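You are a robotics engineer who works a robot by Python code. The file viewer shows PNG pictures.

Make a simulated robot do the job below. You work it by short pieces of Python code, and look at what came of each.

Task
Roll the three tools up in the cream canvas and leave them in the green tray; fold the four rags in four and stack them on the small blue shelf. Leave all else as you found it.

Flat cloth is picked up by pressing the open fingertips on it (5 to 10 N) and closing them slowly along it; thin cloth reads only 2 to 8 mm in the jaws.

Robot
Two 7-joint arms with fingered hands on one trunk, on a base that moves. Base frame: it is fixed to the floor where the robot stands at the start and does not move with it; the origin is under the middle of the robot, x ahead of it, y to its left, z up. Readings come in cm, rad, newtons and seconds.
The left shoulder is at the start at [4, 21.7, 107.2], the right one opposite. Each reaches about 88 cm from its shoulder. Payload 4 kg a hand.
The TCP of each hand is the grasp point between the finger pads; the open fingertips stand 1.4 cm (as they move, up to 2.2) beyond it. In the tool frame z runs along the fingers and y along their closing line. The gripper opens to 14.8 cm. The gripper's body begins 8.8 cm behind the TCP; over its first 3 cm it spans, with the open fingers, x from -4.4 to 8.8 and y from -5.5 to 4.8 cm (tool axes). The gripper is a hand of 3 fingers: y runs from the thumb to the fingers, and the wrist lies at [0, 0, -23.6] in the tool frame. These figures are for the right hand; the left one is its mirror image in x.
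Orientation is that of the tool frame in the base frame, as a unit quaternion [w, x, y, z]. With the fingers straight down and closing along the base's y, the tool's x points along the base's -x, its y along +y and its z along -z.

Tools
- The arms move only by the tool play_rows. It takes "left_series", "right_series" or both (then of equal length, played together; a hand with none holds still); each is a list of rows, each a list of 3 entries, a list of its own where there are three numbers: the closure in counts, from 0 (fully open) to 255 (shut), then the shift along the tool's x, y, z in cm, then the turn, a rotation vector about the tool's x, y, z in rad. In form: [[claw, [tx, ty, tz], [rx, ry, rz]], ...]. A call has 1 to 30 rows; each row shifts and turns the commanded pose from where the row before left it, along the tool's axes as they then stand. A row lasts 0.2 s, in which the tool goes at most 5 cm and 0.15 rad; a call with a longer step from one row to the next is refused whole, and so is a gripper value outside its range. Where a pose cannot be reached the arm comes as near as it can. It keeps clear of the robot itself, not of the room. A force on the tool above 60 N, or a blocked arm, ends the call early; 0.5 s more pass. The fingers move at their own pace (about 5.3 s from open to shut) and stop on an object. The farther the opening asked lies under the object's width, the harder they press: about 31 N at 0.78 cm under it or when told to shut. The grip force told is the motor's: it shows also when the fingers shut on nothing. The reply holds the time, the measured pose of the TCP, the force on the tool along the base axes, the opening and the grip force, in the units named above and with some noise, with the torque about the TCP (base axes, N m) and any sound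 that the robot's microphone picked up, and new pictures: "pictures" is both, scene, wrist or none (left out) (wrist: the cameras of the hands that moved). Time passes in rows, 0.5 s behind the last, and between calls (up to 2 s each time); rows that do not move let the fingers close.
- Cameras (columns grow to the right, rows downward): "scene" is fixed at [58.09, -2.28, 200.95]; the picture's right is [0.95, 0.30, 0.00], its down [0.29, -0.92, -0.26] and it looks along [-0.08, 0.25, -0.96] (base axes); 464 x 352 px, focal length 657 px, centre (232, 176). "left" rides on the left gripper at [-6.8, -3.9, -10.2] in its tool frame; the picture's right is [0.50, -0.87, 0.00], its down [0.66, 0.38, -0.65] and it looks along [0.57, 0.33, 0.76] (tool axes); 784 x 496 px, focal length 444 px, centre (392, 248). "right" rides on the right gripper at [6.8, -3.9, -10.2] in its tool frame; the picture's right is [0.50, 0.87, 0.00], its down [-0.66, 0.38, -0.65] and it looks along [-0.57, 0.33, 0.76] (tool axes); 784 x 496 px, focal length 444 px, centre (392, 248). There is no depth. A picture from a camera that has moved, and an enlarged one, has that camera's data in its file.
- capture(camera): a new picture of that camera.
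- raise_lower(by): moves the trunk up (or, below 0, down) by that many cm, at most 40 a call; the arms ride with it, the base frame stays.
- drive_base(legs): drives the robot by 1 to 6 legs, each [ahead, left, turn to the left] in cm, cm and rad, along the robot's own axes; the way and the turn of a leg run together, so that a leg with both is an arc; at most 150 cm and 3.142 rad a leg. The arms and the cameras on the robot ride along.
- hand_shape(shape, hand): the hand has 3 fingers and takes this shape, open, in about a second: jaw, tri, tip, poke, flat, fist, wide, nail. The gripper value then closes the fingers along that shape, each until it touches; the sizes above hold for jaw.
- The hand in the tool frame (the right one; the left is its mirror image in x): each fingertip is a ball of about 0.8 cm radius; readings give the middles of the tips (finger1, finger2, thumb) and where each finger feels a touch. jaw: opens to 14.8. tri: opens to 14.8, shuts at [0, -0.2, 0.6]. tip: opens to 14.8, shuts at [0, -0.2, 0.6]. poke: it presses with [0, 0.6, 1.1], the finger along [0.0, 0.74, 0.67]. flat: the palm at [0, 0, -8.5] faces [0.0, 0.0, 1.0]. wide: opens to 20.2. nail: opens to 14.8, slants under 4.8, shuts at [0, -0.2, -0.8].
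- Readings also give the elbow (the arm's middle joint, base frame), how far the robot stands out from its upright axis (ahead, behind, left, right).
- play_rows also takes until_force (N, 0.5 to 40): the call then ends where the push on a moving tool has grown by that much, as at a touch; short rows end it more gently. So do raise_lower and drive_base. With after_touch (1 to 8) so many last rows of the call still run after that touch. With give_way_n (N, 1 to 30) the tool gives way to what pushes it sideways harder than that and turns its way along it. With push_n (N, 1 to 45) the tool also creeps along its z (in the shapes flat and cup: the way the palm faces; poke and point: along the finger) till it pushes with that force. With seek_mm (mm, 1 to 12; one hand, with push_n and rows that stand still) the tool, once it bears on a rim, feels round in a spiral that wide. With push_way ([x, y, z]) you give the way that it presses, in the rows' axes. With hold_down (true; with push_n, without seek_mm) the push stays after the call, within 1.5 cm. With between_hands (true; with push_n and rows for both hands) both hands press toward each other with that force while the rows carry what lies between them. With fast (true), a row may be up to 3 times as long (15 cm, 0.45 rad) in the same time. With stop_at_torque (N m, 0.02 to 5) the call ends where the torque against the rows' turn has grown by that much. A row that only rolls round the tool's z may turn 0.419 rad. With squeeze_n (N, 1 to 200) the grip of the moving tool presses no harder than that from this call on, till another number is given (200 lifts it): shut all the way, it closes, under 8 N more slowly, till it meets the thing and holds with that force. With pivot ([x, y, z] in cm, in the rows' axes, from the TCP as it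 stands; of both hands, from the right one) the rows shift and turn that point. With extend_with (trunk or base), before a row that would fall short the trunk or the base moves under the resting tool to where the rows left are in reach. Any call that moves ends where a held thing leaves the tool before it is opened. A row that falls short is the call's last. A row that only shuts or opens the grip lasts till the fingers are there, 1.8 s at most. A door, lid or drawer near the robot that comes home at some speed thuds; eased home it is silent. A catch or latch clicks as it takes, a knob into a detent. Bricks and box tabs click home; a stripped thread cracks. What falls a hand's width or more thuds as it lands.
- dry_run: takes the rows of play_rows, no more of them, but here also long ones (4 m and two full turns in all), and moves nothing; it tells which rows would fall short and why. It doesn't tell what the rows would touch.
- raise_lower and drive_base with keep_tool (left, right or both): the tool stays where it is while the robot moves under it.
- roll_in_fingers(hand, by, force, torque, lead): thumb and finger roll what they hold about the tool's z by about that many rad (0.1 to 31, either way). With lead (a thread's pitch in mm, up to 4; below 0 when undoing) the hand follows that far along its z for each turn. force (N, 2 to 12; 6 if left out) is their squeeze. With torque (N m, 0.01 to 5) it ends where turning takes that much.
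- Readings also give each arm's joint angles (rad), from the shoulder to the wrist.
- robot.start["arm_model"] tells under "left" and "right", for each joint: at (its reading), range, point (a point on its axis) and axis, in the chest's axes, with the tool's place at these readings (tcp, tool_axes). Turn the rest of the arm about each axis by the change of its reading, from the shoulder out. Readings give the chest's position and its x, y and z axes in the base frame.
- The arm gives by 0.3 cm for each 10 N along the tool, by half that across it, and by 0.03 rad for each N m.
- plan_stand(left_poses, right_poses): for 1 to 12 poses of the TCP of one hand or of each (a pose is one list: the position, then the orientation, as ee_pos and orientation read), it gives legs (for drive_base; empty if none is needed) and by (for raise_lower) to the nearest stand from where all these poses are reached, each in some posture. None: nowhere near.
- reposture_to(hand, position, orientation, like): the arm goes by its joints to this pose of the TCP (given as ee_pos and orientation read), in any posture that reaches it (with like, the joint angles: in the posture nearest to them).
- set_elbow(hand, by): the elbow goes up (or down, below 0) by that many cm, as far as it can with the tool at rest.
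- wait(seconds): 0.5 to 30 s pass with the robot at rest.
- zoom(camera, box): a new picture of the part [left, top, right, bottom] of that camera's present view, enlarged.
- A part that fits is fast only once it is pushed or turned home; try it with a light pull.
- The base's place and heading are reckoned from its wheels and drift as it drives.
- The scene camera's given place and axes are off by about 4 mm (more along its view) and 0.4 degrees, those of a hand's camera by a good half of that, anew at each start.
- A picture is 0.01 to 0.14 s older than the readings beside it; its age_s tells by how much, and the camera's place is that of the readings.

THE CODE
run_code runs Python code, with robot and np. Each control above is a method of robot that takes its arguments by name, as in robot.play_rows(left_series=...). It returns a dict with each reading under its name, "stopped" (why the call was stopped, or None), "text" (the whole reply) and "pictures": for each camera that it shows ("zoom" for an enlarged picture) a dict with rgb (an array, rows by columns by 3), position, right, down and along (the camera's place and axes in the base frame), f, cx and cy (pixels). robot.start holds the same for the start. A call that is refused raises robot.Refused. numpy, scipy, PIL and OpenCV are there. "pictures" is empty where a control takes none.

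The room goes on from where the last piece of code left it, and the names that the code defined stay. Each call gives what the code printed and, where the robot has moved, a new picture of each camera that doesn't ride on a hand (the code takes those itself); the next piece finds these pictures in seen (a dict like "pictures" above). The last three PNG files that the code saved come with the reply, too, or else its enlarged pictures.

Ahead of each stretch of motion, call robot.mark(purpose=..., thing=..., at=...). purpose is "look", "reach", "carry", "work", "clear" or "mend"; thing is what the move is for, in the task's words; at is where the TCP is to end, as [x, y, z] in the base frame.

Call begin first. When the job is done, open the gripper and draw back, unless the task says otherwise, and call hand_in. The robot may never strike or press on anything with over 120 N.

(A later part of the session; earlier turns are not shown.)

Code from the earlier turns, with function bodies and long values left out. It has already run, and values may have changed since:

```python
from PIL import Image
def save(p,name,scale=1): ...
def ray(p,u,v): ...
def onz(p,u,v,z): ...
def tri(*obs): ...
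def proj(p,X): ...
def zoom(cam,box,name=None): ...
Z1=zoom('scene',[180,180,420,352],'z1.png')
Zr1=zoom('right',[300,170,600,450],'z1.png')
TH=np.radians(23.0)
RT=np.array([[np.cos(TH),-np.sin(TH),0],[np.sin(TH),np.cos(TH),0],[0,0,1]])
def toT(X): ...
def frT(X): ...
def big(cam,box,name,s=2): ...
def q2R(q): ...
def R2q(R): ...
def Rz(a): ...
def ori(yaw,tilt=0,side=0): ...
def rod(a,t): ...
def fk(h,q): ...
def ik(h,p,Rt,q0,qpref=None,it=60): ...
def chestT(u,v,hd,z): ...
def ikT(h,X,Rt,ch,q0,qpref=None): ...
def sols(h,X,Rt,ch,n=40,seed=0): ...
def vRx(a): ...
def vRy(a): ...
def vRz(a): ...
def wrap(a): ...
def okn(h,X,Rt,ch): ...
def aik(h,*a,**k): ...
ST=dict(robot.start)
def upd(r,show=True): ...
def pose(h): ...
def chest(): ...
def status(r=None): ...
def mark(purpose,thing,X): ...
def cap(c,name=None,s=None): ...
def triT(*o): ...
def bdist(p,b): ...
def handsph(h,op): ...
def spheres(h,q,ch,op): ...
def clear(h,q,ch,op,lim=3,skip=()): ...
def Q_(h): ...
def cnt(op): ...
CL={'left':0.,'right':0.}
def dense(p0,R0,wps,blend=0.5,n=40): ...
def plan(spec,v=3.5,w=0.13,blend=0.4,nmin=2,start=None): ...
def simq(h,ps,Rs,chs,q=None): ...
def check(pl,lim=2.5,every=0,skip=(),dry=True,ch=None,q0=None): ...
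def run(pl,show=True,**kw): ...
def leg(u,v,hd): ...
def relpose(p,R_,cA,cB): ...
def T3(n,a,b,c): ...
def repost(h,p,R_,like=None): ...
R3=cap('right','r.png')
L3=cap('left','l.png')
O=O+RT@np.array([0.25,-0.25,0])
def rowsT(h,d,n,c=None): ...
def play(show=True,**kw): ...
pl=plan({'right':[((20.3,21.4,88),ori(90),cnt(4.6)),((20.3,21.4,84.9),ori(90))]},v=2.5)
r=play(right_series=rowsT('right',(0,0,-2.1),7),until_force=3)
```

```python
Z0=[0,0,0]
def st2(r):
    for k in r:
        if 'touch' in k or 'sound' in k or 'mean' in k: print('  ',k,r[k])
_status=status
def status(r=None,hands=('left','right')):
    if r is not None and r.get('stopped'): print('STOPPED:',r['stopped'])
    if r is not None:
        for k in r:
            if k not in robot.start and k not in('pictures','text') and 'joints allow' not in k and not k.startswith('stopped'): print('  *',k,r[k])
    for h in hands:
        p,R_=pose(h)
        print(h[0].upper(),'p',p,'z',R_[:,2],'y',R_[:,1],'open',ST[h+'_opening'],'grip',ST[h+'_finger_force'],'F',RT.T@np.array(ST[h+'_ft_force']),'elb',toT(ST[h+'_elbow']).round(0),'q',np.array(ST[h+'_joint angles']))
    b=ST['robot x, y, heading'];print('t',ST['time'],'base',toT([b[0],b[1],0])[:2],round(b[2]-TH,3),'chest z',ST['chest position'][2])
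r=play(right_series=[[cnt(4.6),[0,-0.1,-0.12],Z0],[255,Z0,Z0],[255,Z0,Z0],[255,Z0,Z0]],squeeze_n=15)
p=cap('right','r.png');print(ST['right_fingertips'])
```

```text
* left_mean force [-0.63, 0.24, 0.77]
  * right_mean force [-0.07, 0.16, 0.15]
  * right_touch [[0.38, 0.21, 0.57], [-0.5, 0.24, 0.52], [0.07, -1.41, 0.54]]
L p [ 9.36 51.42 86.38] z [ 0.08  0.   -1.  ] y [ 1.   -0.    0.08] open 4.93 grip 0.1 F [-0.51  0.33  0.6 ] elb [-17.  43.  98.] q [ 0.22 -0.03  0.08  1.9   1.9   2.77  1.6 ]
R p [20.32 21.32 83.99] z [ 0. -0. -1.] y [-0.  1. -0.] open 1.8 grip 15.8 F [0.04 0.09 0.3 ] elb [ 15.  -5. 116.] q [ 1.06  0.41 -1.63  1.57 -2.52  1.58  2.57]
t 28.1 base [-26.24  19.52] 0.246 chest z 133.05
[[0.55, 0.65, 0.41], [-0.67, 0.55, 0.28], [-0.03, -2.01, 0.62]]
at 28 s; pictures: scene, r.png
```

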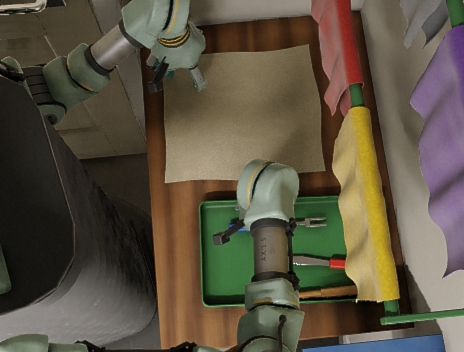

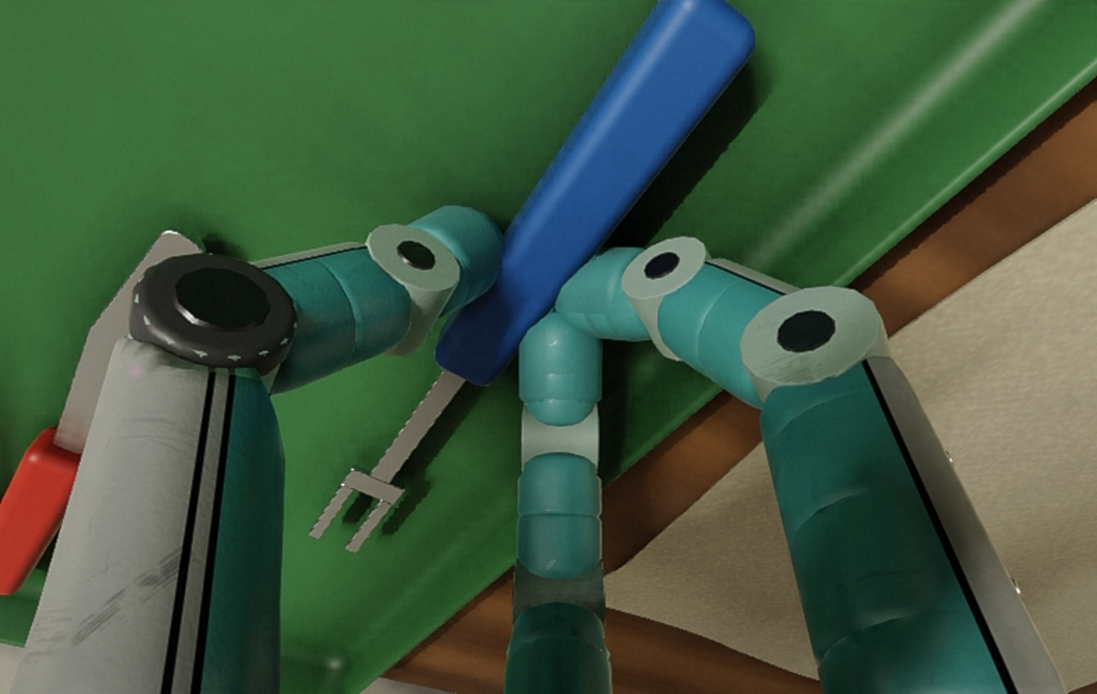

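```python
mark('carry','blue hand fork',(20.6,41,83.7))
pl=plan({'right':[((20,22,89),ori(95)),((19.5,37,89),ori(170)),((20.6,41,87),ori(180)),((20.6,41,84.6),ori(180))]},v=3,w=0.13);check(pl)
r=run(pl)
p=cap('right','r.png')
```

```text
right 16 rows; end q [ 1.19 -0.21 -1.85  0.79 -2.12  1.39  0.92] elb [ 11.41  17.04 119.2 ] maxerr 0.01 close: {'ragsLow': ('wrist', 2.0, 15)}
dry: ['every row is in reach']
  * right_touch [[0.47, -0.07, 0.51], [-0.75, -0.06, 0.53], [-0.03, -1.76, 0.5]]
L p [ 9.34 51.51 86.36] z [ 0.08  0.   -1.  ] y [ 1.   -0.    0.08] open 4.93 grip 0.0 F [0.55 0.53 0.6 ] elb [-17.  43.  98.] q [ 0.22 -0.03  0.08  1.9   1.9   2.77  1.6 ]
R p [20.67 41.01 84.64] z [-0.  0. -1.] y [-1.  0.  0.] open 1.86 grip 15.5 F [0.03 0.32 0.3 ] elb [ 12.  16. 119.] q [ 1.19 -0.19 -1.84  0.85 -2.14  1.4   0.96]
t 32.5 base [-26.25  19.52] 0.246 chest z 133.05
at 33 s; pictures: scene, r.png
```

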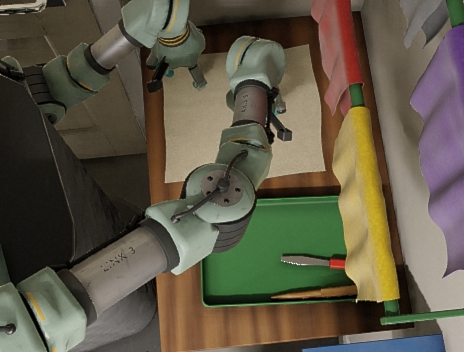

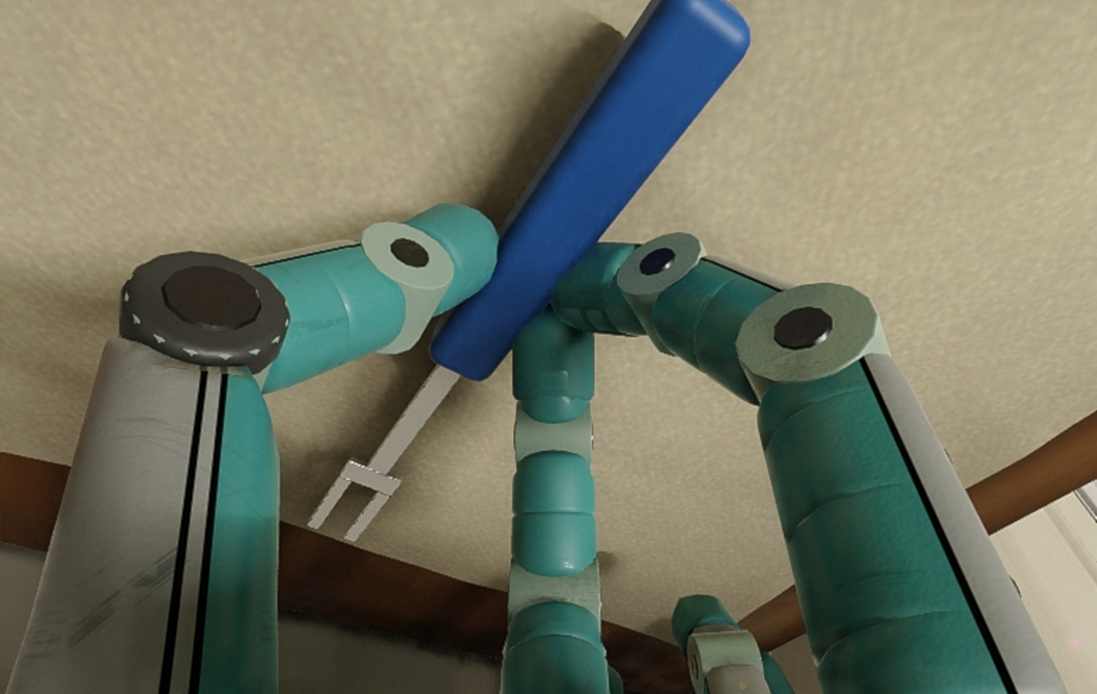

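```python
r=play(right_series=rowsT('right',(0,0,-1.5),6),until_force=3)
mark('clear','blue hand fork',(20.6,41,88))
r=play(right_series=[[cnt(4.2),[0,0,-0.1],Z0],[cnt(4.2),Z0,Z0]])
p=cap('right','r.png')
```

```text
STOPPED: stopped in row 6 (right hand): the force on the tool changed by as much as was asked; the commanded pose now lies on the row's line, as far along as the tool got
  * right_touch [[0.34, 0.31, 0.43], [-0.36, 0.29, 0.42], [-0.01, -1.49, 0.52]]
L p [ 9.39 51.52 86.35] z [ 0.08 -0.   -1.  ] y [1.   0.   0.08] open 4.93 grip 0.0 F [0.61 0.93 1.  ] elb [-17.  43.  98.] q [ 0.22 -0.03  0.08  1.9   1.9   2.77  1.6 ]
R p [20.71 40.99 83.51] z [-0.  0. -1.] y [-1.  0.  0.] open 1.89 grip 15.2 F [0.4 0.7 0.8] elb [ 11.  17. 119.] q [ 1.17 -0.2  -1.84  0.8  -2.13  1.38  0.94]
t 34.5 base [-26.24  19.52] 0.246 chest z 133.05
L p [ 9.33 51.52 86.36] z [ 0.08  0.   -1.  ] y [ 1.   -0.    0.08] open 4.93 grip 0.0 F [0.78 1.08 0.9 ] elb [-17.  43.  98.] q [ 0.22 -0.03  0.08  1.9   1.9   2.77  1.6 ]
R p [20.71 40.97 83.54] z [-0.  0. -1.] y [-1.  0.  0.] open 4.5 grip 0.0 F [0.46 0.57 0.6 ] elb [ 11.  17. 119.] q [ 1.17 -0.2  -1.84  0.8  -2.13  1.38  0.94]
t 35.4 base [-26.25  19.52] 0.246 chest z 133.05
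at 35 s; pictures: scene, r.png
```

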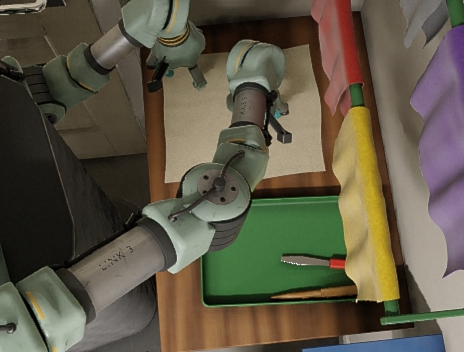

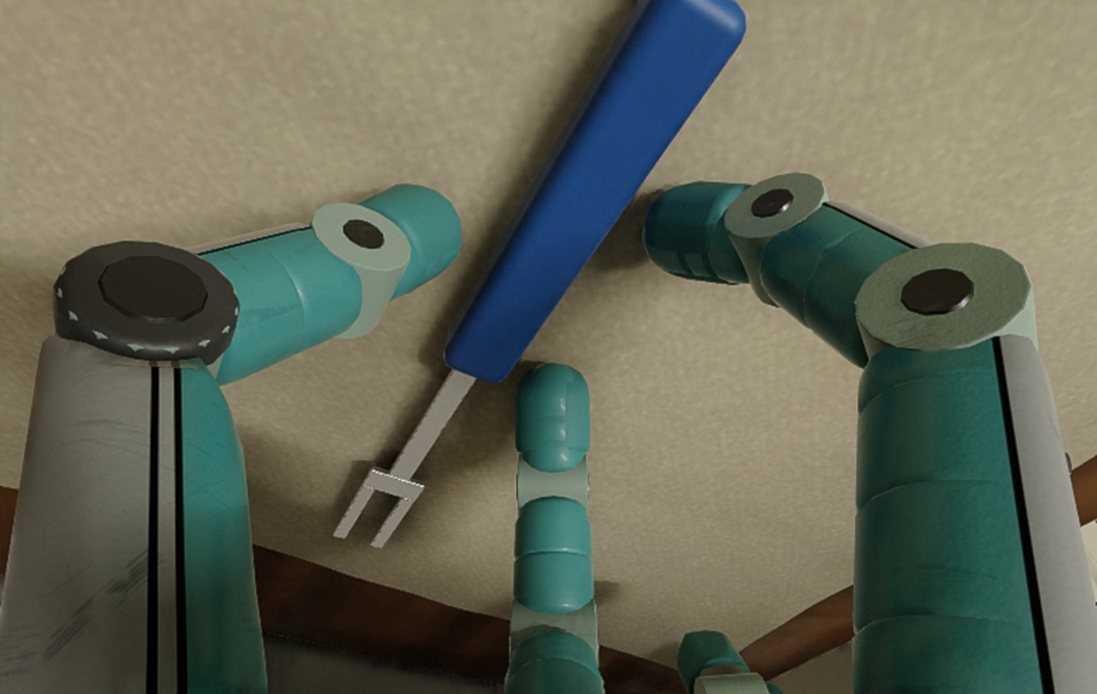

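```python
mark('reach','red-handled blade',(33.5,12.85,84.3))
pl=plan({'right':[((20.5,41,88.5),ori(180)),((19.5,26,90),ori(120,5)),((21.5,15,88),ori(82,10)),((25,14.4,86),ori(80,10))]},v=3.5,w=0.14);check(pl)
r=run(pl)
R4=cap('right','r.png')
```

```text
right 17 rows; end q [ 1.06  0.59 -1.6   1.69 -2.67  1.54  2.74] elb [ 13.88 -11.35 117.42] maxerr 0.01 close: {'ragsLow': ('wrist', 1.7, 17)}
dry: ['every row is in reach']
L p [ 9.37 51.4  86.39] z [ 0.08  0.   -1.  ] y [ 1.   -0.    0.08] open 4.93 grip 0.0 F [0.77 1.3  0.5 ] elb [-17.  43.  98.] q [ 0.22 -0.03  0.08  1.9   1.9   2.77  1.6 ]
R p [24.95 14.38 86.09] z [ 0.17  0.   -0.98] y [0.17 0.99 0.03] open 4.4 grip 0.0 F [ 0.07 -0.35  0.4 ] elb [ 14. -12. 117.] q [ 1.04  0.6  -1.57  1.72 -2.7   1.57  2.73]
t 40.1 base [-26.25  19.52] 0.246 chest z 133.05
at 40 s; pictures: scene, r.png
```

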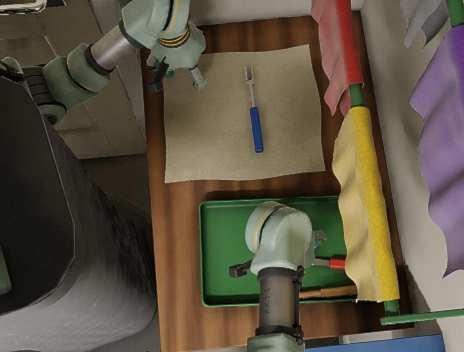

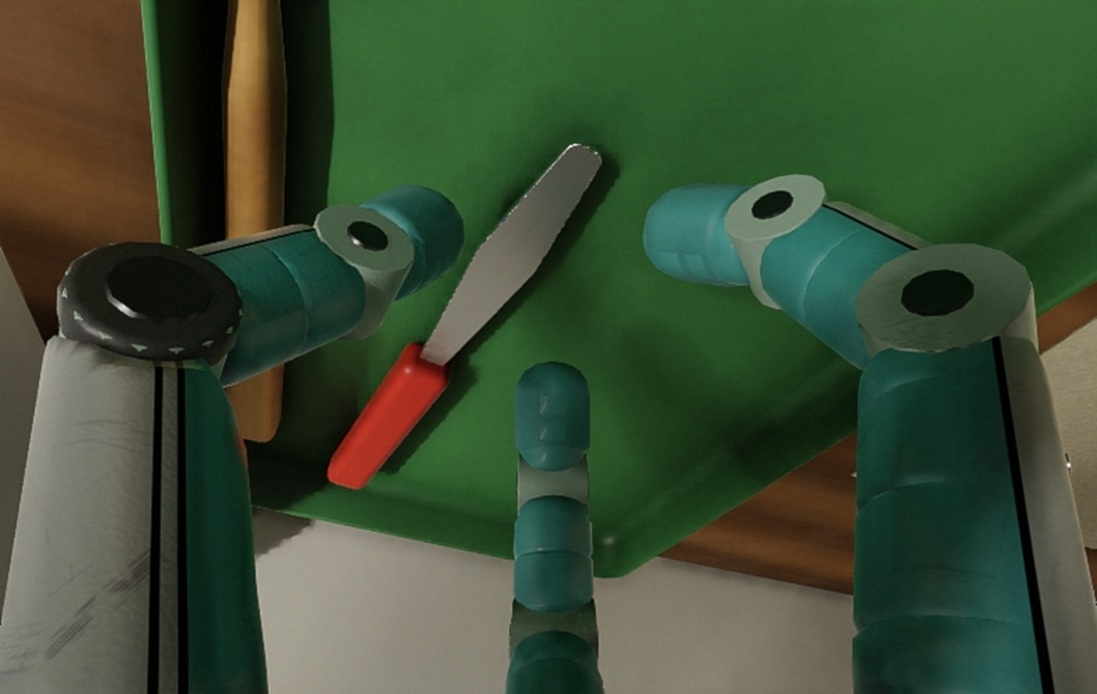

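```python
def P1(p,u,v,z,s=1.4): return toT(onz(p,u/s,v/s,z))
print('tip',P1(R4,586,148,83.15),'neck',P1(R4,433,363,83.15),'end',P1(R4,345,484,83.6))
print('dib',P1(R4,226,200,83.1),P1(R4,284,200,83.1),'rim',P1(R4,157,100,84.6),P1(R4,170,235,84.6),'dib end',P1(R4,258,440,83.6))
pl=plan({'right':[((28,13.85,85.2),ori(80,10)),((33.5,12.85,85),ori(80,10))]},v=2.2);check(pl)
```

```text
tip [22.84 14.25 83.15] neck [31.53 12.72 83.15] end [40.22 10.98 83.6 ]
dib [27.35  6.83 83.1 ] [26.81  8.15 83.1 ] rim [23.95  6.34 84.6 ] [27.41  6.2  84.6 ] dib end [38.07  7.66 83.6 ]
right 5 rows; end q [ 1.07  0.52 -1.51  1.32 -2.53  1.42  2.47] elb [ 14.59  -9.03 117.26] maxerr 0.01 close: {'ragsLow': ('wrist', -5.0, 4)}
dry: ['every row is in reach']
at 40 s; pictures: scene
```

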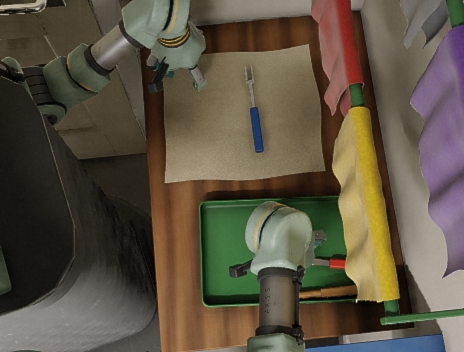

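```python
pl=plan({'right':[((28,13.85,85.2),ori(80,11)),((33.3,12.95,84.9),ori(80,12),cnt(3.8))]},v=2.2)
r=run(pl,show=False)
r=play(right_series=rowsT('right',(0,0,-1.2),5),until_force=3)
R5=cap('right','r.png');print(ST['right_fingertips'])
```

```text
STOPPED: stopped in row 5 (right hand): the force on the tool changed by as much as was asked; the commanded pose now lies on the row's line, as far along as the tool got
  * right_touch [[2.35, 0.82, 1.46], None, None]
L p [ 9.42 51.38 86.39] z [ 0.08  0.   -1.  ] y [ 1.   -0.    0.08] open 4.93 grip 0.1 F [1.23 1.11 0.9 ] elb [-17.  43.  98.] q [ 0.22 -0.03  0.08  1.9   1.9   2.78  1.6 ]
R p [33.33 12.95 84.3 ] z [ 0.21 -0.   -0.98] y [0.17 0.98 0.03] open 3.72 grip 0.1 F [ 0.44 -0.51  2.3 ] elb [ 14. -10. 117.] q [ 1.06  0.54 -1.53  1.37 -2.58  1.41  2.54]
t 43.2 base [-26.24  19.52] 0.246 chest z 133.0
[[2.34, 1.32, 0.56], [-2.33, 1.39, 0.6], [0.06, -2.73, 0.61]]
at 43 s; pictures: scene, r.png
```

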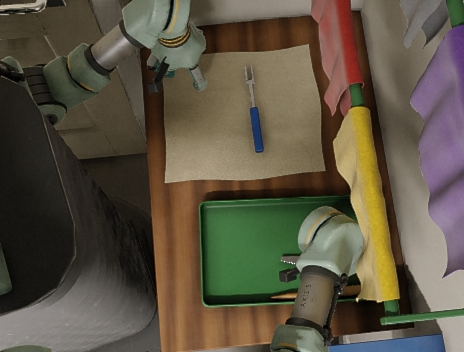

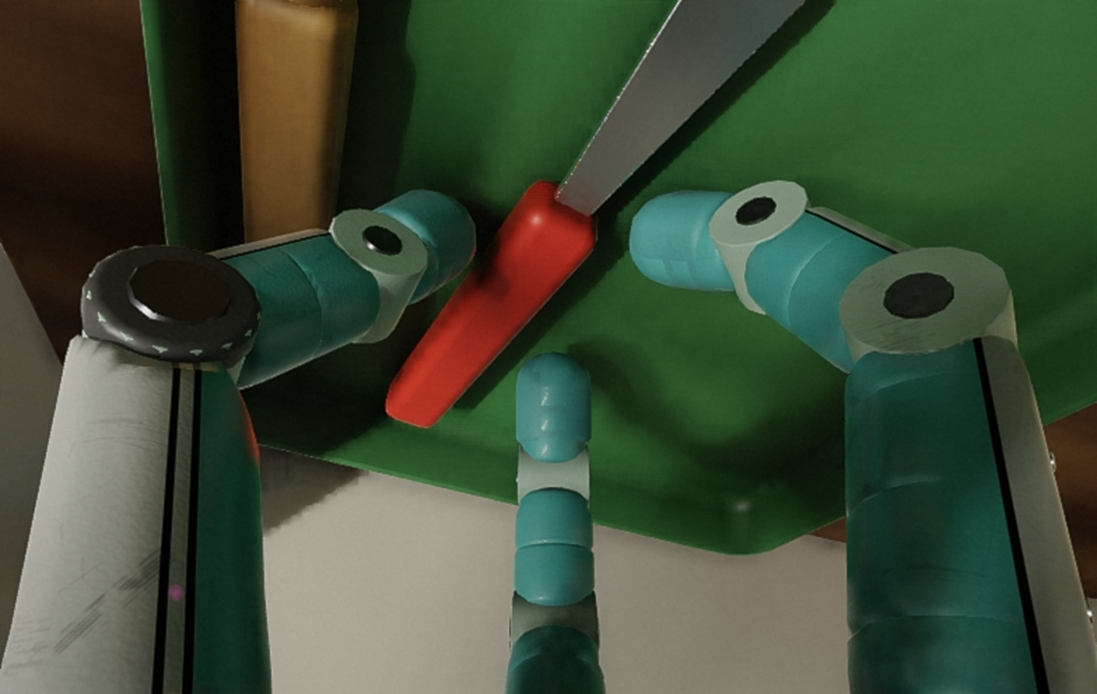

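```python
r=play(right_series=[[255,Z0,Z0],[255,[0,0,0.12],Z0],[255,Z0,Z0],[255,Z0,Z0]],squeeze_n=12)
R5=cap('right','r.png');print(ST['right_fingertips'])
```

```text
* left_mean force [0.59, 1.66, 0.89]
  * right_mean force [-0.08, -0.3, 2.28]
  * right_touch [[0.99, 0.19, 0.29], [-0.72, 0.22, 0.94], [0.03, -1.4, 0.59]]
L p [ 9.34 51.41 86.4 ] z [ 0.08  0.   -1.  ] y [ 1.   -0.    0.08] open 4.93 grip 0.1 F [1.09 1.28 0.9 ] elb [-17.  43.  98.] q [ 0.22 -0.03  0.08  1.9   1.9   2.78  1.6 ]
R p [33.34 12.97 84.28] z [ 0.21 -0.   -0.98] y [0.17 0.98 0.03] open 1.92 grip 12.5 F [-0.26 -0.11  3.6 ] elb [ 14.  -9. 117.] q [ 1.05  0.53 -1.53  1.37 -2.58  1.41  2.54]
t 45.5 base [-26.25  19.52] 0.246 chest z 133.0
[[1.02, 0.76, 0.38], [-0.79, 0.72, 0.2], [-0.03, -1.89, 0.61]]
at 45 s; pictures: scene, r.png
```

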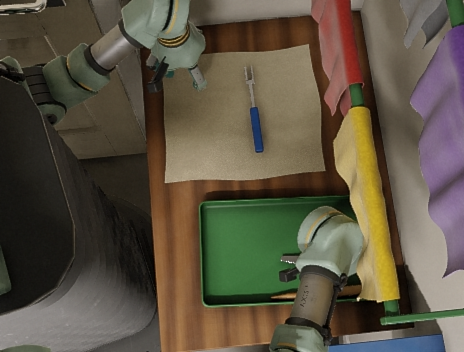

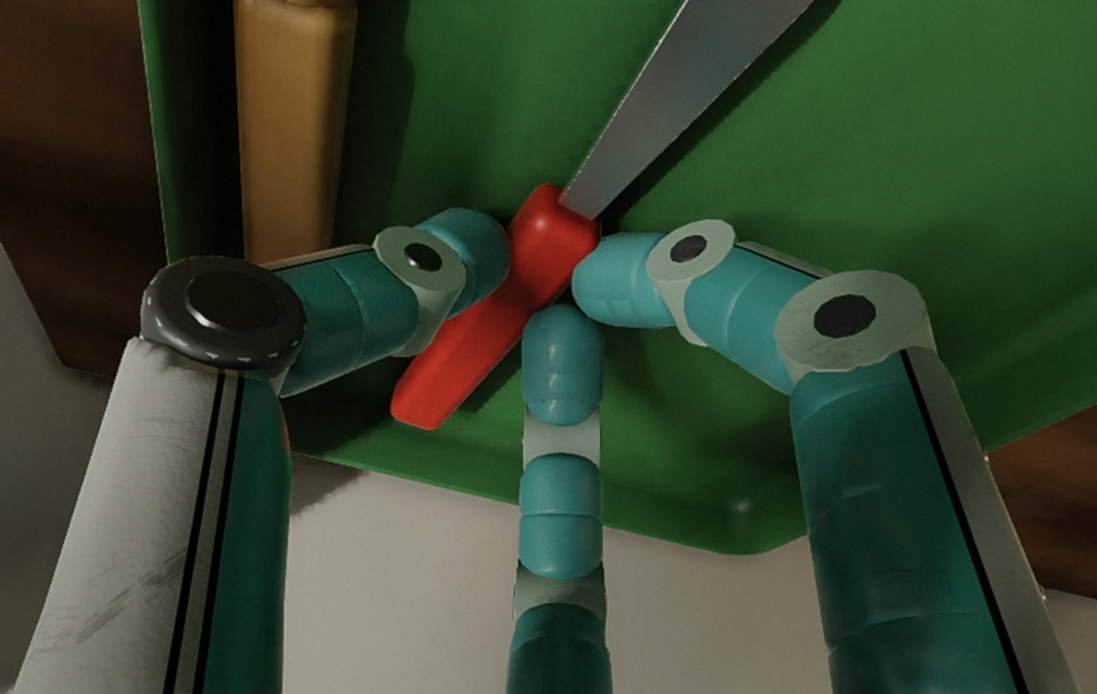

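```python
Rg=pose('right')[1];Rp=Rz(np.radians(100))@ori(80,12)
mark('carry','red-handled blade',(23.6,45.1,83.9))
pl=plan({'right':[((32.5,13.1,85.3),Rg),((24,14.8,85.8),Rg),((19,22,90),Rz(np.radians(25))@Rg),((19,38,89),Rz(np.radians(90))@Rg),((22.5,44.5,86.3),Rp),((23.6,45.1,85),Rp)]},v=3,w=0.13);check(pl)
```

```text
right 20 rows; end q [ 1.15 -0.27 -1.74  0.5  -1.92  1.22  0.68] elb [  9.8   18.96 118.6 ] maxerr 0.01 close: {'ragsLow': ('wrist', -4.4, 1)}
dry: ['every row is in reach']
at 45 s; pictures: scene
```

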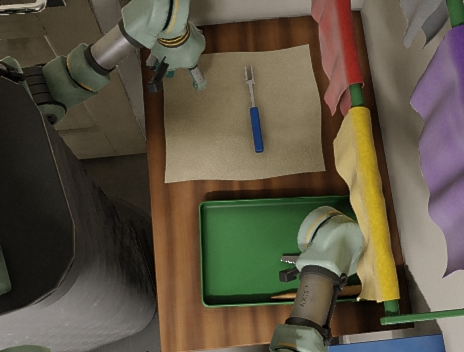

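```python
r=run(pl)
R6=cap('right','r.png')
```

```text
* right_touch [[0.95, 0.2, 0.32], [-0.88, 0.22, 0.98], [0.04, -1.34, 0.52]]
L p [ 9.35 51.5  86.36] z [ 0.08  0.   -1.  ] y [ 1.   -0.    0.08] open 4.93 grip 0.0 F [1.01 1.09 0.9 ] elb [-17.  43.  98.] q [ 0.22 -0.03  0.08  1.9   1.9   2.78  1.6 ]
R p [23.63 45.14 84.84] z [-0.03  0.2  -0.98] y [-1.   -0.01  0.03] open 1.98 grip 11.8 F [ 0.01 -0.22  0.3 ] elb [ 11.  18. 119.] q [ 1.16 -0.24 -1.73  0.6  -1.97  1.22  0.75]
t 51.2 base [-26.25  19.52] 0.246 chest z 133.03
at 51 s; pictures: scene, r.png
```

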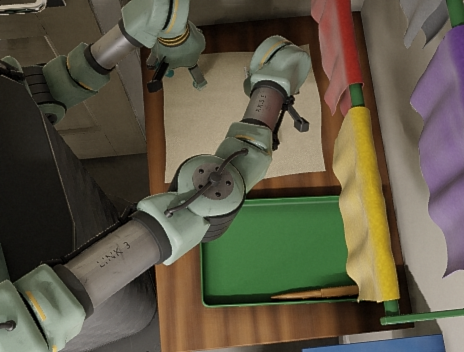

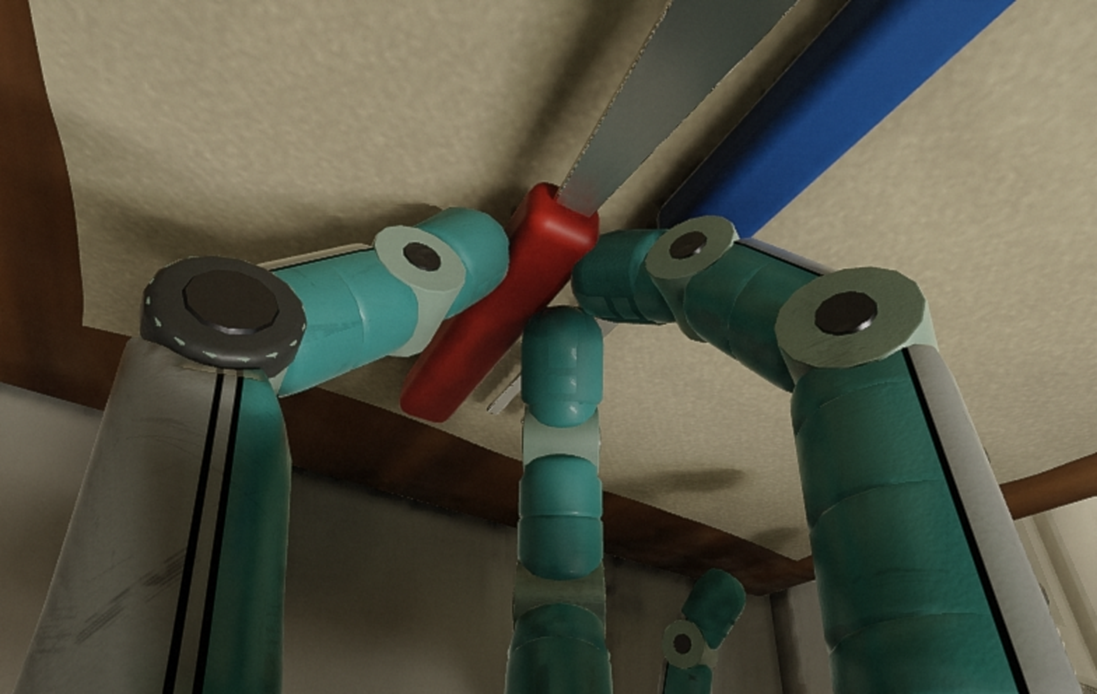

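```python
r=play(right_series=rowsT('right',(0,0,-1.5),6),until_force=3)
mark('clear','red-handled blade',(23.6,45.1,87))
r=play(right_series=[[cnt(3.0),[0,0,-0.2],Z0],[cnt(3.0),Z0,Z0]],show=False)
R6=cap('right','r.png');status(r,['right'])
```

```text
STOPPED: stopped in row 6 (right hand): the force on the tool changed by as much as was asked; the commanded pose now lies on the row's line, as far along as the tool got
  * right_touch [[1.15, 0.1, 0.29], [-0.82, 0.21, 0.88], [-0.02, -1.41, 0.6]]
L p [ 9.38 51.51 86.34] z [ 0.08 -0.   -1.  ] y [1.   0.   0.08] open 4.93 grip 0.0 F [0.04 0.85 0.9 ] elb [-17.  43.  98.] q [ 0.22 -0.03  0.08  1.9   1.9   2.78  1.6 ]
R p [23.63 45.19 83.93] z [-0.03  0.2  -0.98] y [-1.   -0.01  0.03] open 2.01 grip 11.7 F [-0.29 -0.42  2.7 ] elb [ 10.  19. 118.] q [ 1.13 -0.26 -1.73  0.53 -1.95  1.2   0.7 ]
t 52.9 base [-26.24  19.52] 0.246 chest z 133.03
R p [23.63 45.04 84.14] z [-0.03  0.2  -0.98] y [-1.   -0.    0.03] open 2.94 grip 0.0 F [-0.05  0.13  0.5 ] elb [ 10.  18. 118.] q [ 1.14 -0.25 -1.73  0.56 -1.96  1.21  0.72]
t 54.0 base [-26.25  19.52] 0.246 chest z 133.03
at 54 s; pictures: scene, r.png
```

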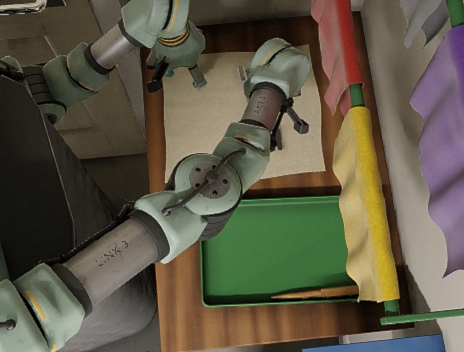

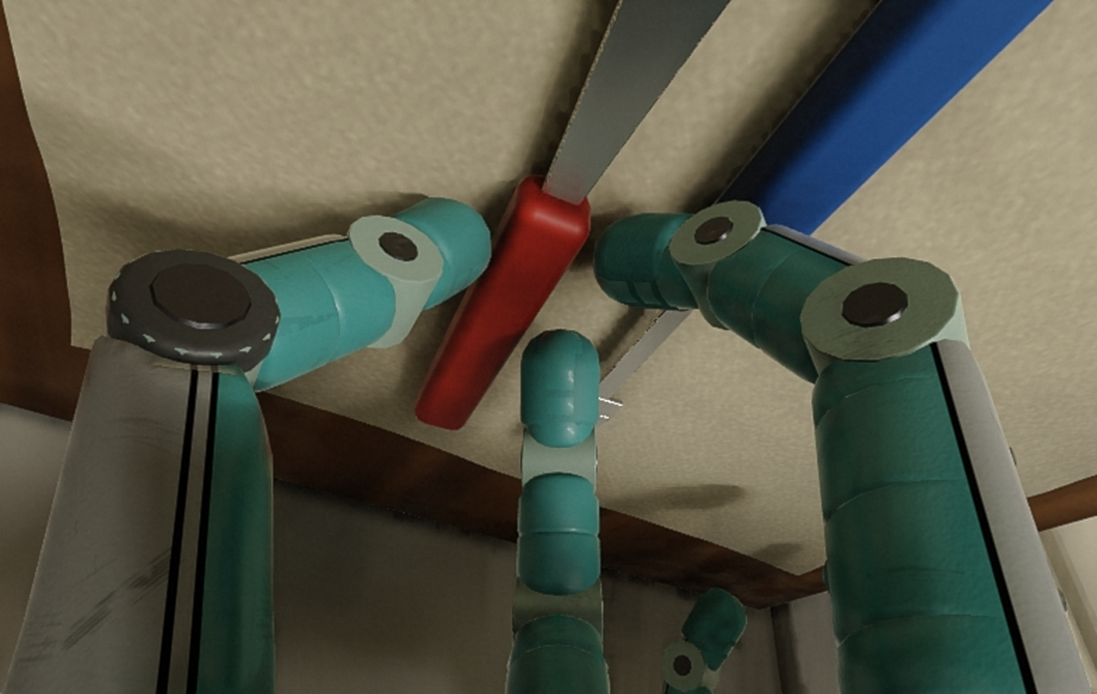

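```python
mark('reach','wooden dibber',(30.5,10.25,85.1))
Rc=pose('right')[1]
pl=plan({'right':[((22.8,44.2,87.5),Rc),((19,36,89.5),ori(165,5,8)),((19.5,18,90),ori(100,12),cnt(3.8)),((25,10.4,87.5),ori(90,16)),((30.5,10.25,86),ori(90,16))]},v=3.5,w=0.14);check(pl)
r=run(pl,show=False);status(r,['right'])
R7=cap('right','r.png');print(ST['right_fingertips'])
```

```text
right 18 rows; end q [ 1.12  0.66 -1.69  1.61 -2.64  1.35  2.59] elb [ 14.1  -13.48 119.54] maxerr 0.01 close: {'ragsLow': ('wrist', -1.4, 0)}
dry: ['every row is in reach']
R p [30.53 10.28 86.06] z [ 0.27 -0.   -0.96] y [-0.  1. -0.] open 3.78 grip 0.0 F [ 0.19 -0.84  1.4 ] elb [ 14. -14. 119.] q [ 1.11  0.66 -1.66  1.63 -2.65  1.38  2.57]
t 59.0 base [-26.25  19.52] 0.246 chest z 133.04
[[2.3, 1.35, 0.59], [-2.32, 1.32, 0.57], [0.04, -2.67, 0.57]]
at 59 s; pictures: scene, r.png
```

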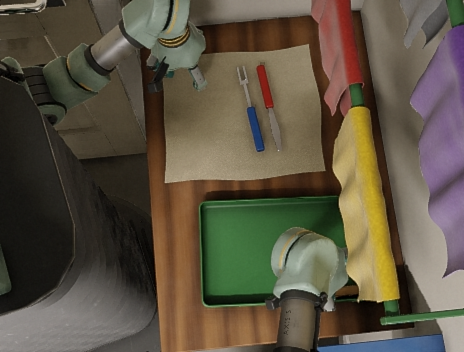

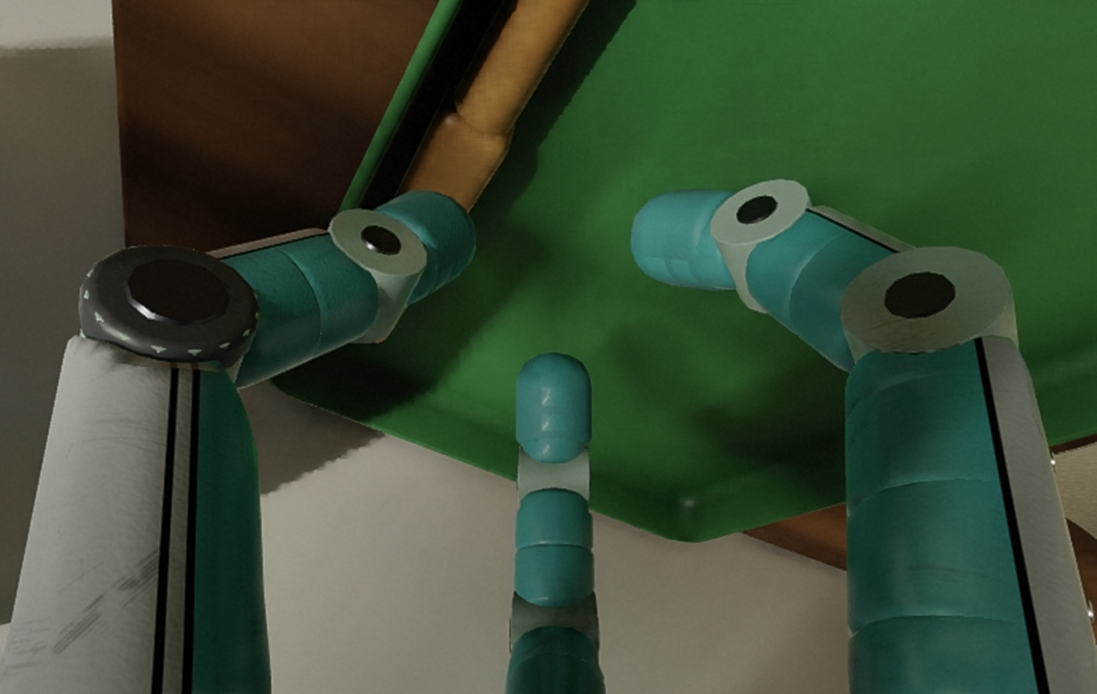

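```python
print(P1(R7,483,128,83.65),P1(R7,455,113,83.5),P1(R7,510,140,83.5))
r=play(right_series=rowsT('right',(0,0,-1.5),6),until_force=3,show=False);status(r,['right'])
```

```text
[29.07  7.57 83.65] [29.19  6.97 83.5 ] [29.12  8.17 83.5 ]
STOPPED: stopped in row 5 (right hand): the force on the tool changed by as much as was asked; the commanded pose now lies on the row's line, as far along as the tool got
  * right_touch [None, None, [0.56, -2.9, 1.5]]
R p [30.58 10.31 85.33] z [ 0.27 -0.   -0.96] y [-0.  1. -0.] open 3.81 grip 0.1 F [0.  0.  1.7] elb [ 14. -14. 119.] q [ 1.1   0.65 -1.66  1.61 -2.66  1.37  2.57]
t 60.6 base [-26.25  19.52] 0.246 chest z 133.04
at 61 s; pictures: scene
```

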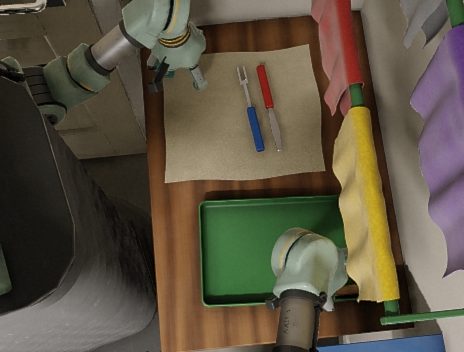

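```python
def way(h,d=(0,0,-1)): return [float(x) for x in pose(h)[1].T@np.array(d,float)]
mark('work','wooden dibber',(23.2,13.9,85.3))
r=play(right_series=rowsT('right',(-7.4,3.6,0),9),push_n=4,push_way=way('right'),show=False);status(r,['right'])
R7=cap('right','r.png')
```

```text
R p [23.14 13.92 84.72] z [ 0.27  0.   -0.96] y [-0.  1.  0.] open 3.81 grip 0.0 F [ 0.75 -1.3   0.6 ] elb [ 13. -12. 117.] q [ 1.05  0.61 -1.7   1.82 -2.85  1.53  2.76]
t 63.1 base [-26.25  19.52] 0.246 chest z 133.04
at 63 s; pictures: scene, r.png
```

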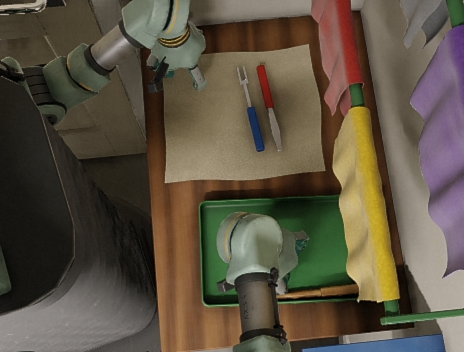

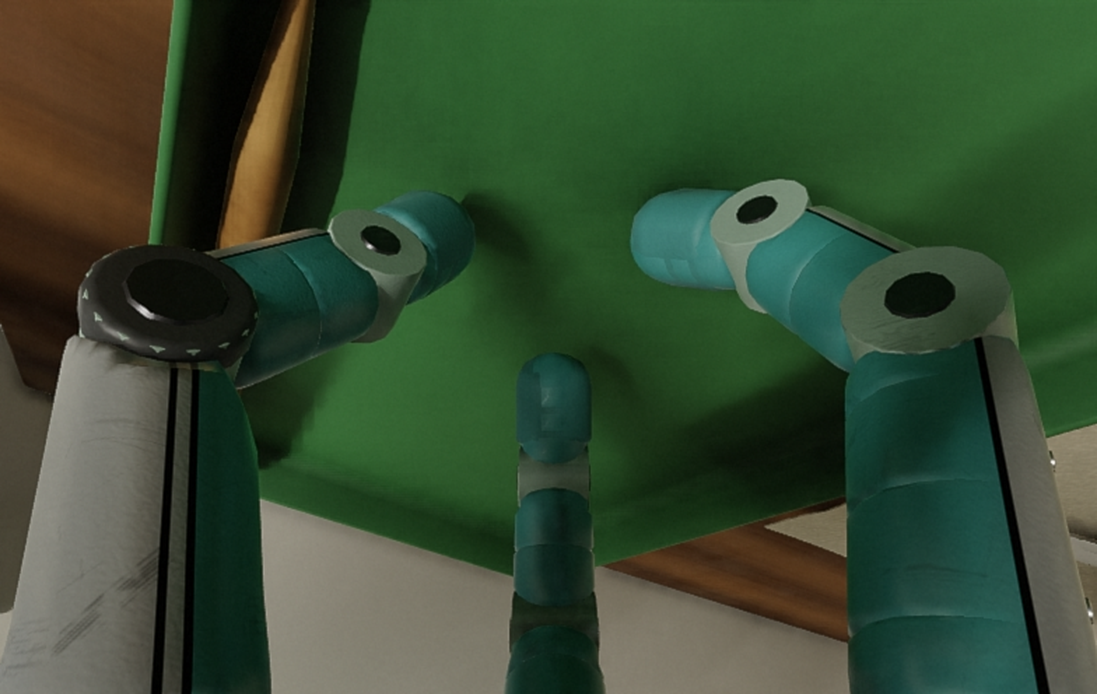

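```python
Z1b=zoom('scene',[180,180,420,352])
Image.fromarray(np.vstack([Z1['rgb'][200:300,140:400],Z1b['rgb'][200:300,140:400]])).resize((1040,800),Image.LANCZOS).save('z1.png')
for u,v in[(220,240),(279,232),(236,150),(300,150),(295,8),(314,8)]: print(P1(R7,u,v,83.15))
for u,v in[(165,235),(172,120),(186,10)]: print('rim',P1(R7,u,v,84.6))
```

```text
[27.62  7.03 83.15]
[26.39  8.24 83.15]
[24.46  7.08 83.15]
[23.66  8.23 83.15]
[20.79  7.63 83.15]
[20.61  7.9  83.15]
rim [26.12  6.44 84.6 ]
rim [22.85  6.49 84.6 ]
rim [20.64  6.62 84.6 ]
at 63 s; pictures: z1.png
```

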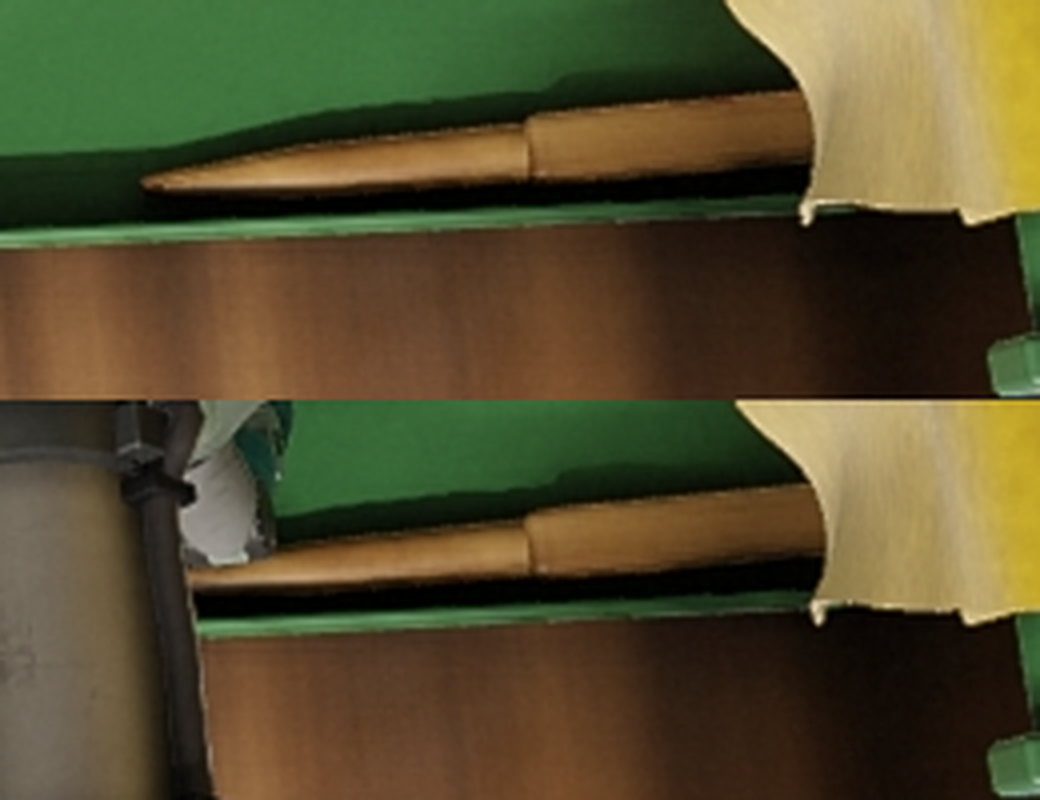

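```python
mark('mend','wooden dibber',(31.1,9.95,85.3))
pl=plan({'right':[((26,12,86.8),ori(90,17)),((31.1,9.95,86.3),ori(90,18)),((31.1,9.95,85.7),ori(90,18))]},v=2.5)
r=run(pl,show=False)
r=play(right_series=rowsT('right',(0,0,-1.0),5),until_force=4,show=False);status(r,['right'])
R7=cap('right','r.png');print(ST['right_fingertips'])
```

```text
STOPPED: stopped in row 5 (right hand): the force on the tool changed by as much as was asked; the commanded pose now lies on the row's line, as far along as the tool got
  * right_touch [None, None, [0.56, -2.81, 1.54]]
R p [31.16  9.9  85.32] z [ 0.31 -0.01 -0.95] y [ 0.    1.   -0.01] open 3.75 grip 0.0 F [-0.29 -0.42  3.2 ] elb [ 13. -14. 118.] q [ 1.07  0.66 -1.62  1.61 -2.72  1.38  2.57]
t 66.2 base [-26.25  19.52] 0.246 chest z 133.04
[[2.3, 1.35, 0.59], [-2.32, 1.32, 0.57], [-0.03, -2.64, 0.64]]
at 66 s; pictures: scene, r.png
```

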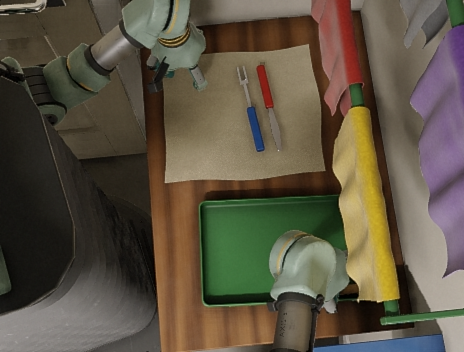

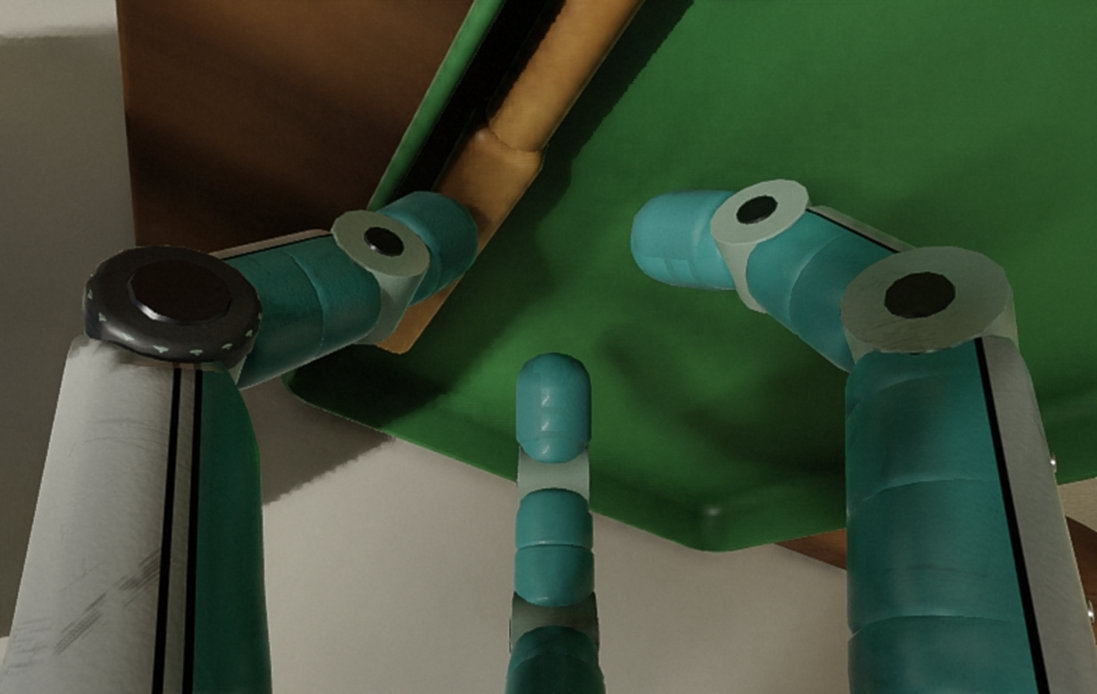

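```python
mark('work','wooden dibber',(30.6,13.1,85.3))
c=int(round(CL['right']))
rows=[[c,Z0,Z0]]*3+rowsT('right',(-0.6,3.2,0),11)
r=play(right_series=rows,push_n=6,push_way=way('right'),show=False);status(r,['right'])
R7=cap('right','r.png');print(ST['right_fingertips'])
```

```text
R p [30.55 13.12 84.76] z [ 0.31 -0.   -0.95] y [ 0.  1. -0.] open 3.75 grip 0.1 F [ 0.03 -1.21  1.1 ] elb [ 14. -11. 117.] q [ 1.06  0.59 -1.62  1.59 -2.76  1.41  2.61]
t 69.5 base [-26.25  19.52] 0.246 chest z 133.04
[[2.3, 1.35, 0.59], [-2.32, 1.32, 0.57], [0.04, -2.73, 0.63]]
at 69 s; pictures: scene, r.png
```

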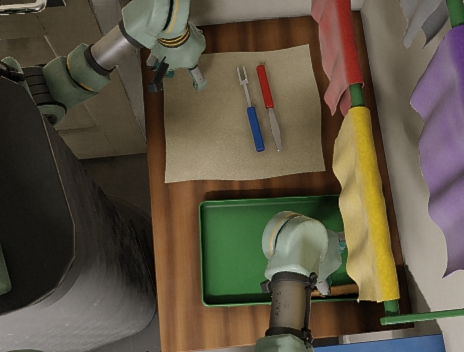

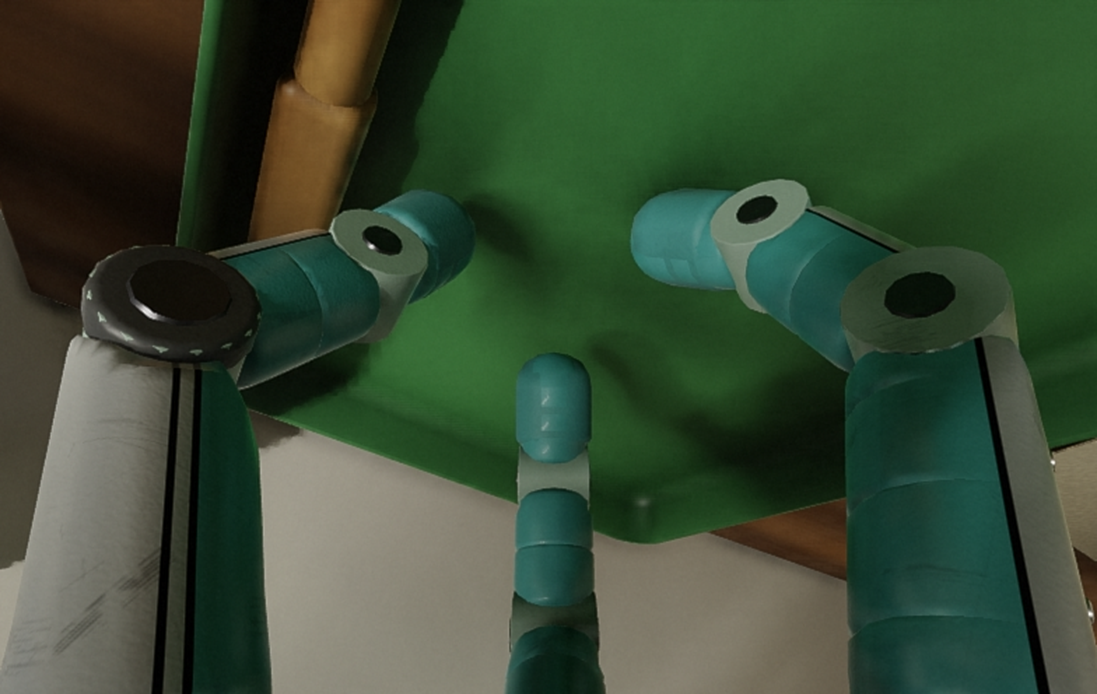

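```python
for u,v in[(296,70),(373,90),(312,3),(399,3)]: print('cone',P1(R7,u,v,83.1))
for u,v in[(277,85),(378,100),(250,235),(335,205)]: print('handle',P1(R7,u,v,83.3))
for u,v in[(196,243),(210,120),(224,5)]: print('rim inner',P1(R7,u,v,84.6))
for u,v in[(176,243),(189,120),(203,5)]: print('rim outer',P1(R7,u,v,84.6))
Zx=zoom('right',[100,0,340,190],'z1.png')
```

```text
cone [29.36  7.03 83.1 ]
cone [28.94  8.33 83.1 ]
cone [27.96  7.07 83.1 ]
cone [27.16  8.28 83.1 ]
handle [29.69  6.82 83.3 ]
handle [28.91  8.48 83.3 ]
handle [34.41  6.82 83.3 ]
handle [32.07  8.37 83.3 ]
rim inner [33.54  6.16 84.6 ]
rim inner [29.81  6.26 84.6 ]
rim inner [27.54  6.33 84.6 ]
rim outer [33.85  5.76 84.6 ]
rim outer [30.04  5.94 84.6 ]
rim outer [27.72  6.07 84.6 ]
at 69 s; pictures: z1.png
```

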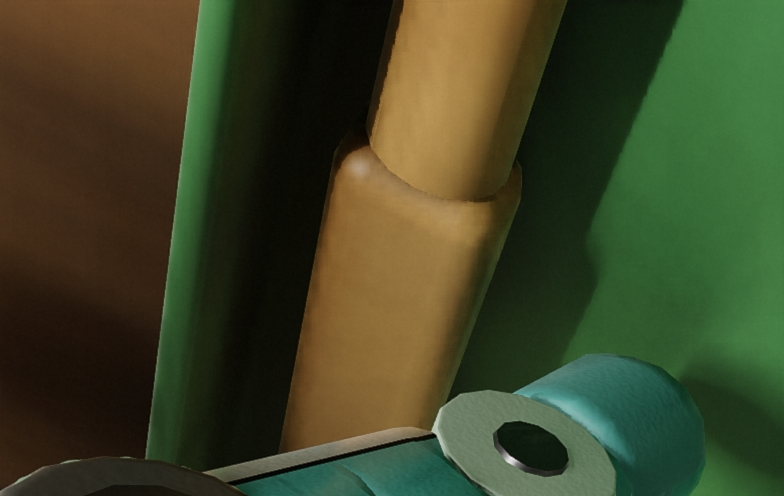

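```python
def tipsT(h):
    p,R_=pose(h);return np.array(ST[h+'_fingertips'])@R_.T+p
Rw=ori(120,22);f1=np.array([3.4,1.95,0.58])
mark('mend','wooden dibber',np.array([28,7.2,85])-Rw@f1)
tg=np.array([28,7.22,85.6])-Rw@f1;print(tg)
pl=plan({'right':[((29,11,87.3),ori(100,20),cnt(6)),(tg+[0,0.3,1],Rw),(tg,Rw)]},v=2.0,w=0.1);check(pl)
r=run(pl,show=False);status(r,['right']);print(tipsT('right'))
R8=cap('right','r.png')
```

```text
[31.42  7.23 87.61]
right 7 rows; end q [ 1.18  0.74 -1.78  1.71 -2.73  1.3   2.19] elb [ 13.68 -16.36 121.49] maxerr 0.02 close: {'ragsLow': ('wrist', -0.3, 0), 'shelf': ('cam', -0.2, 7)}
dry: ['every row is in reach']
R p [31.39  7.21 87.56] z [ 0.38  0.   -0.93] y [-0.47  0.87 -0.19] open 5.92 grip 0.0 F [ 0.31 -1.33  1.8 ] elb [ 13. -17. 121.] q [ 1.17  0.75 -1.76  1.74 -2.75  1.31  2.18]
t 71.4 base [-26.25  19.52] 0.246 chest z 133.04
[[28.07  7.22 85.53]
 [33.44 10.52 87.73]
 [33.4   3.86 87.69]]
at 71 s; pictures: scene, r.png
```

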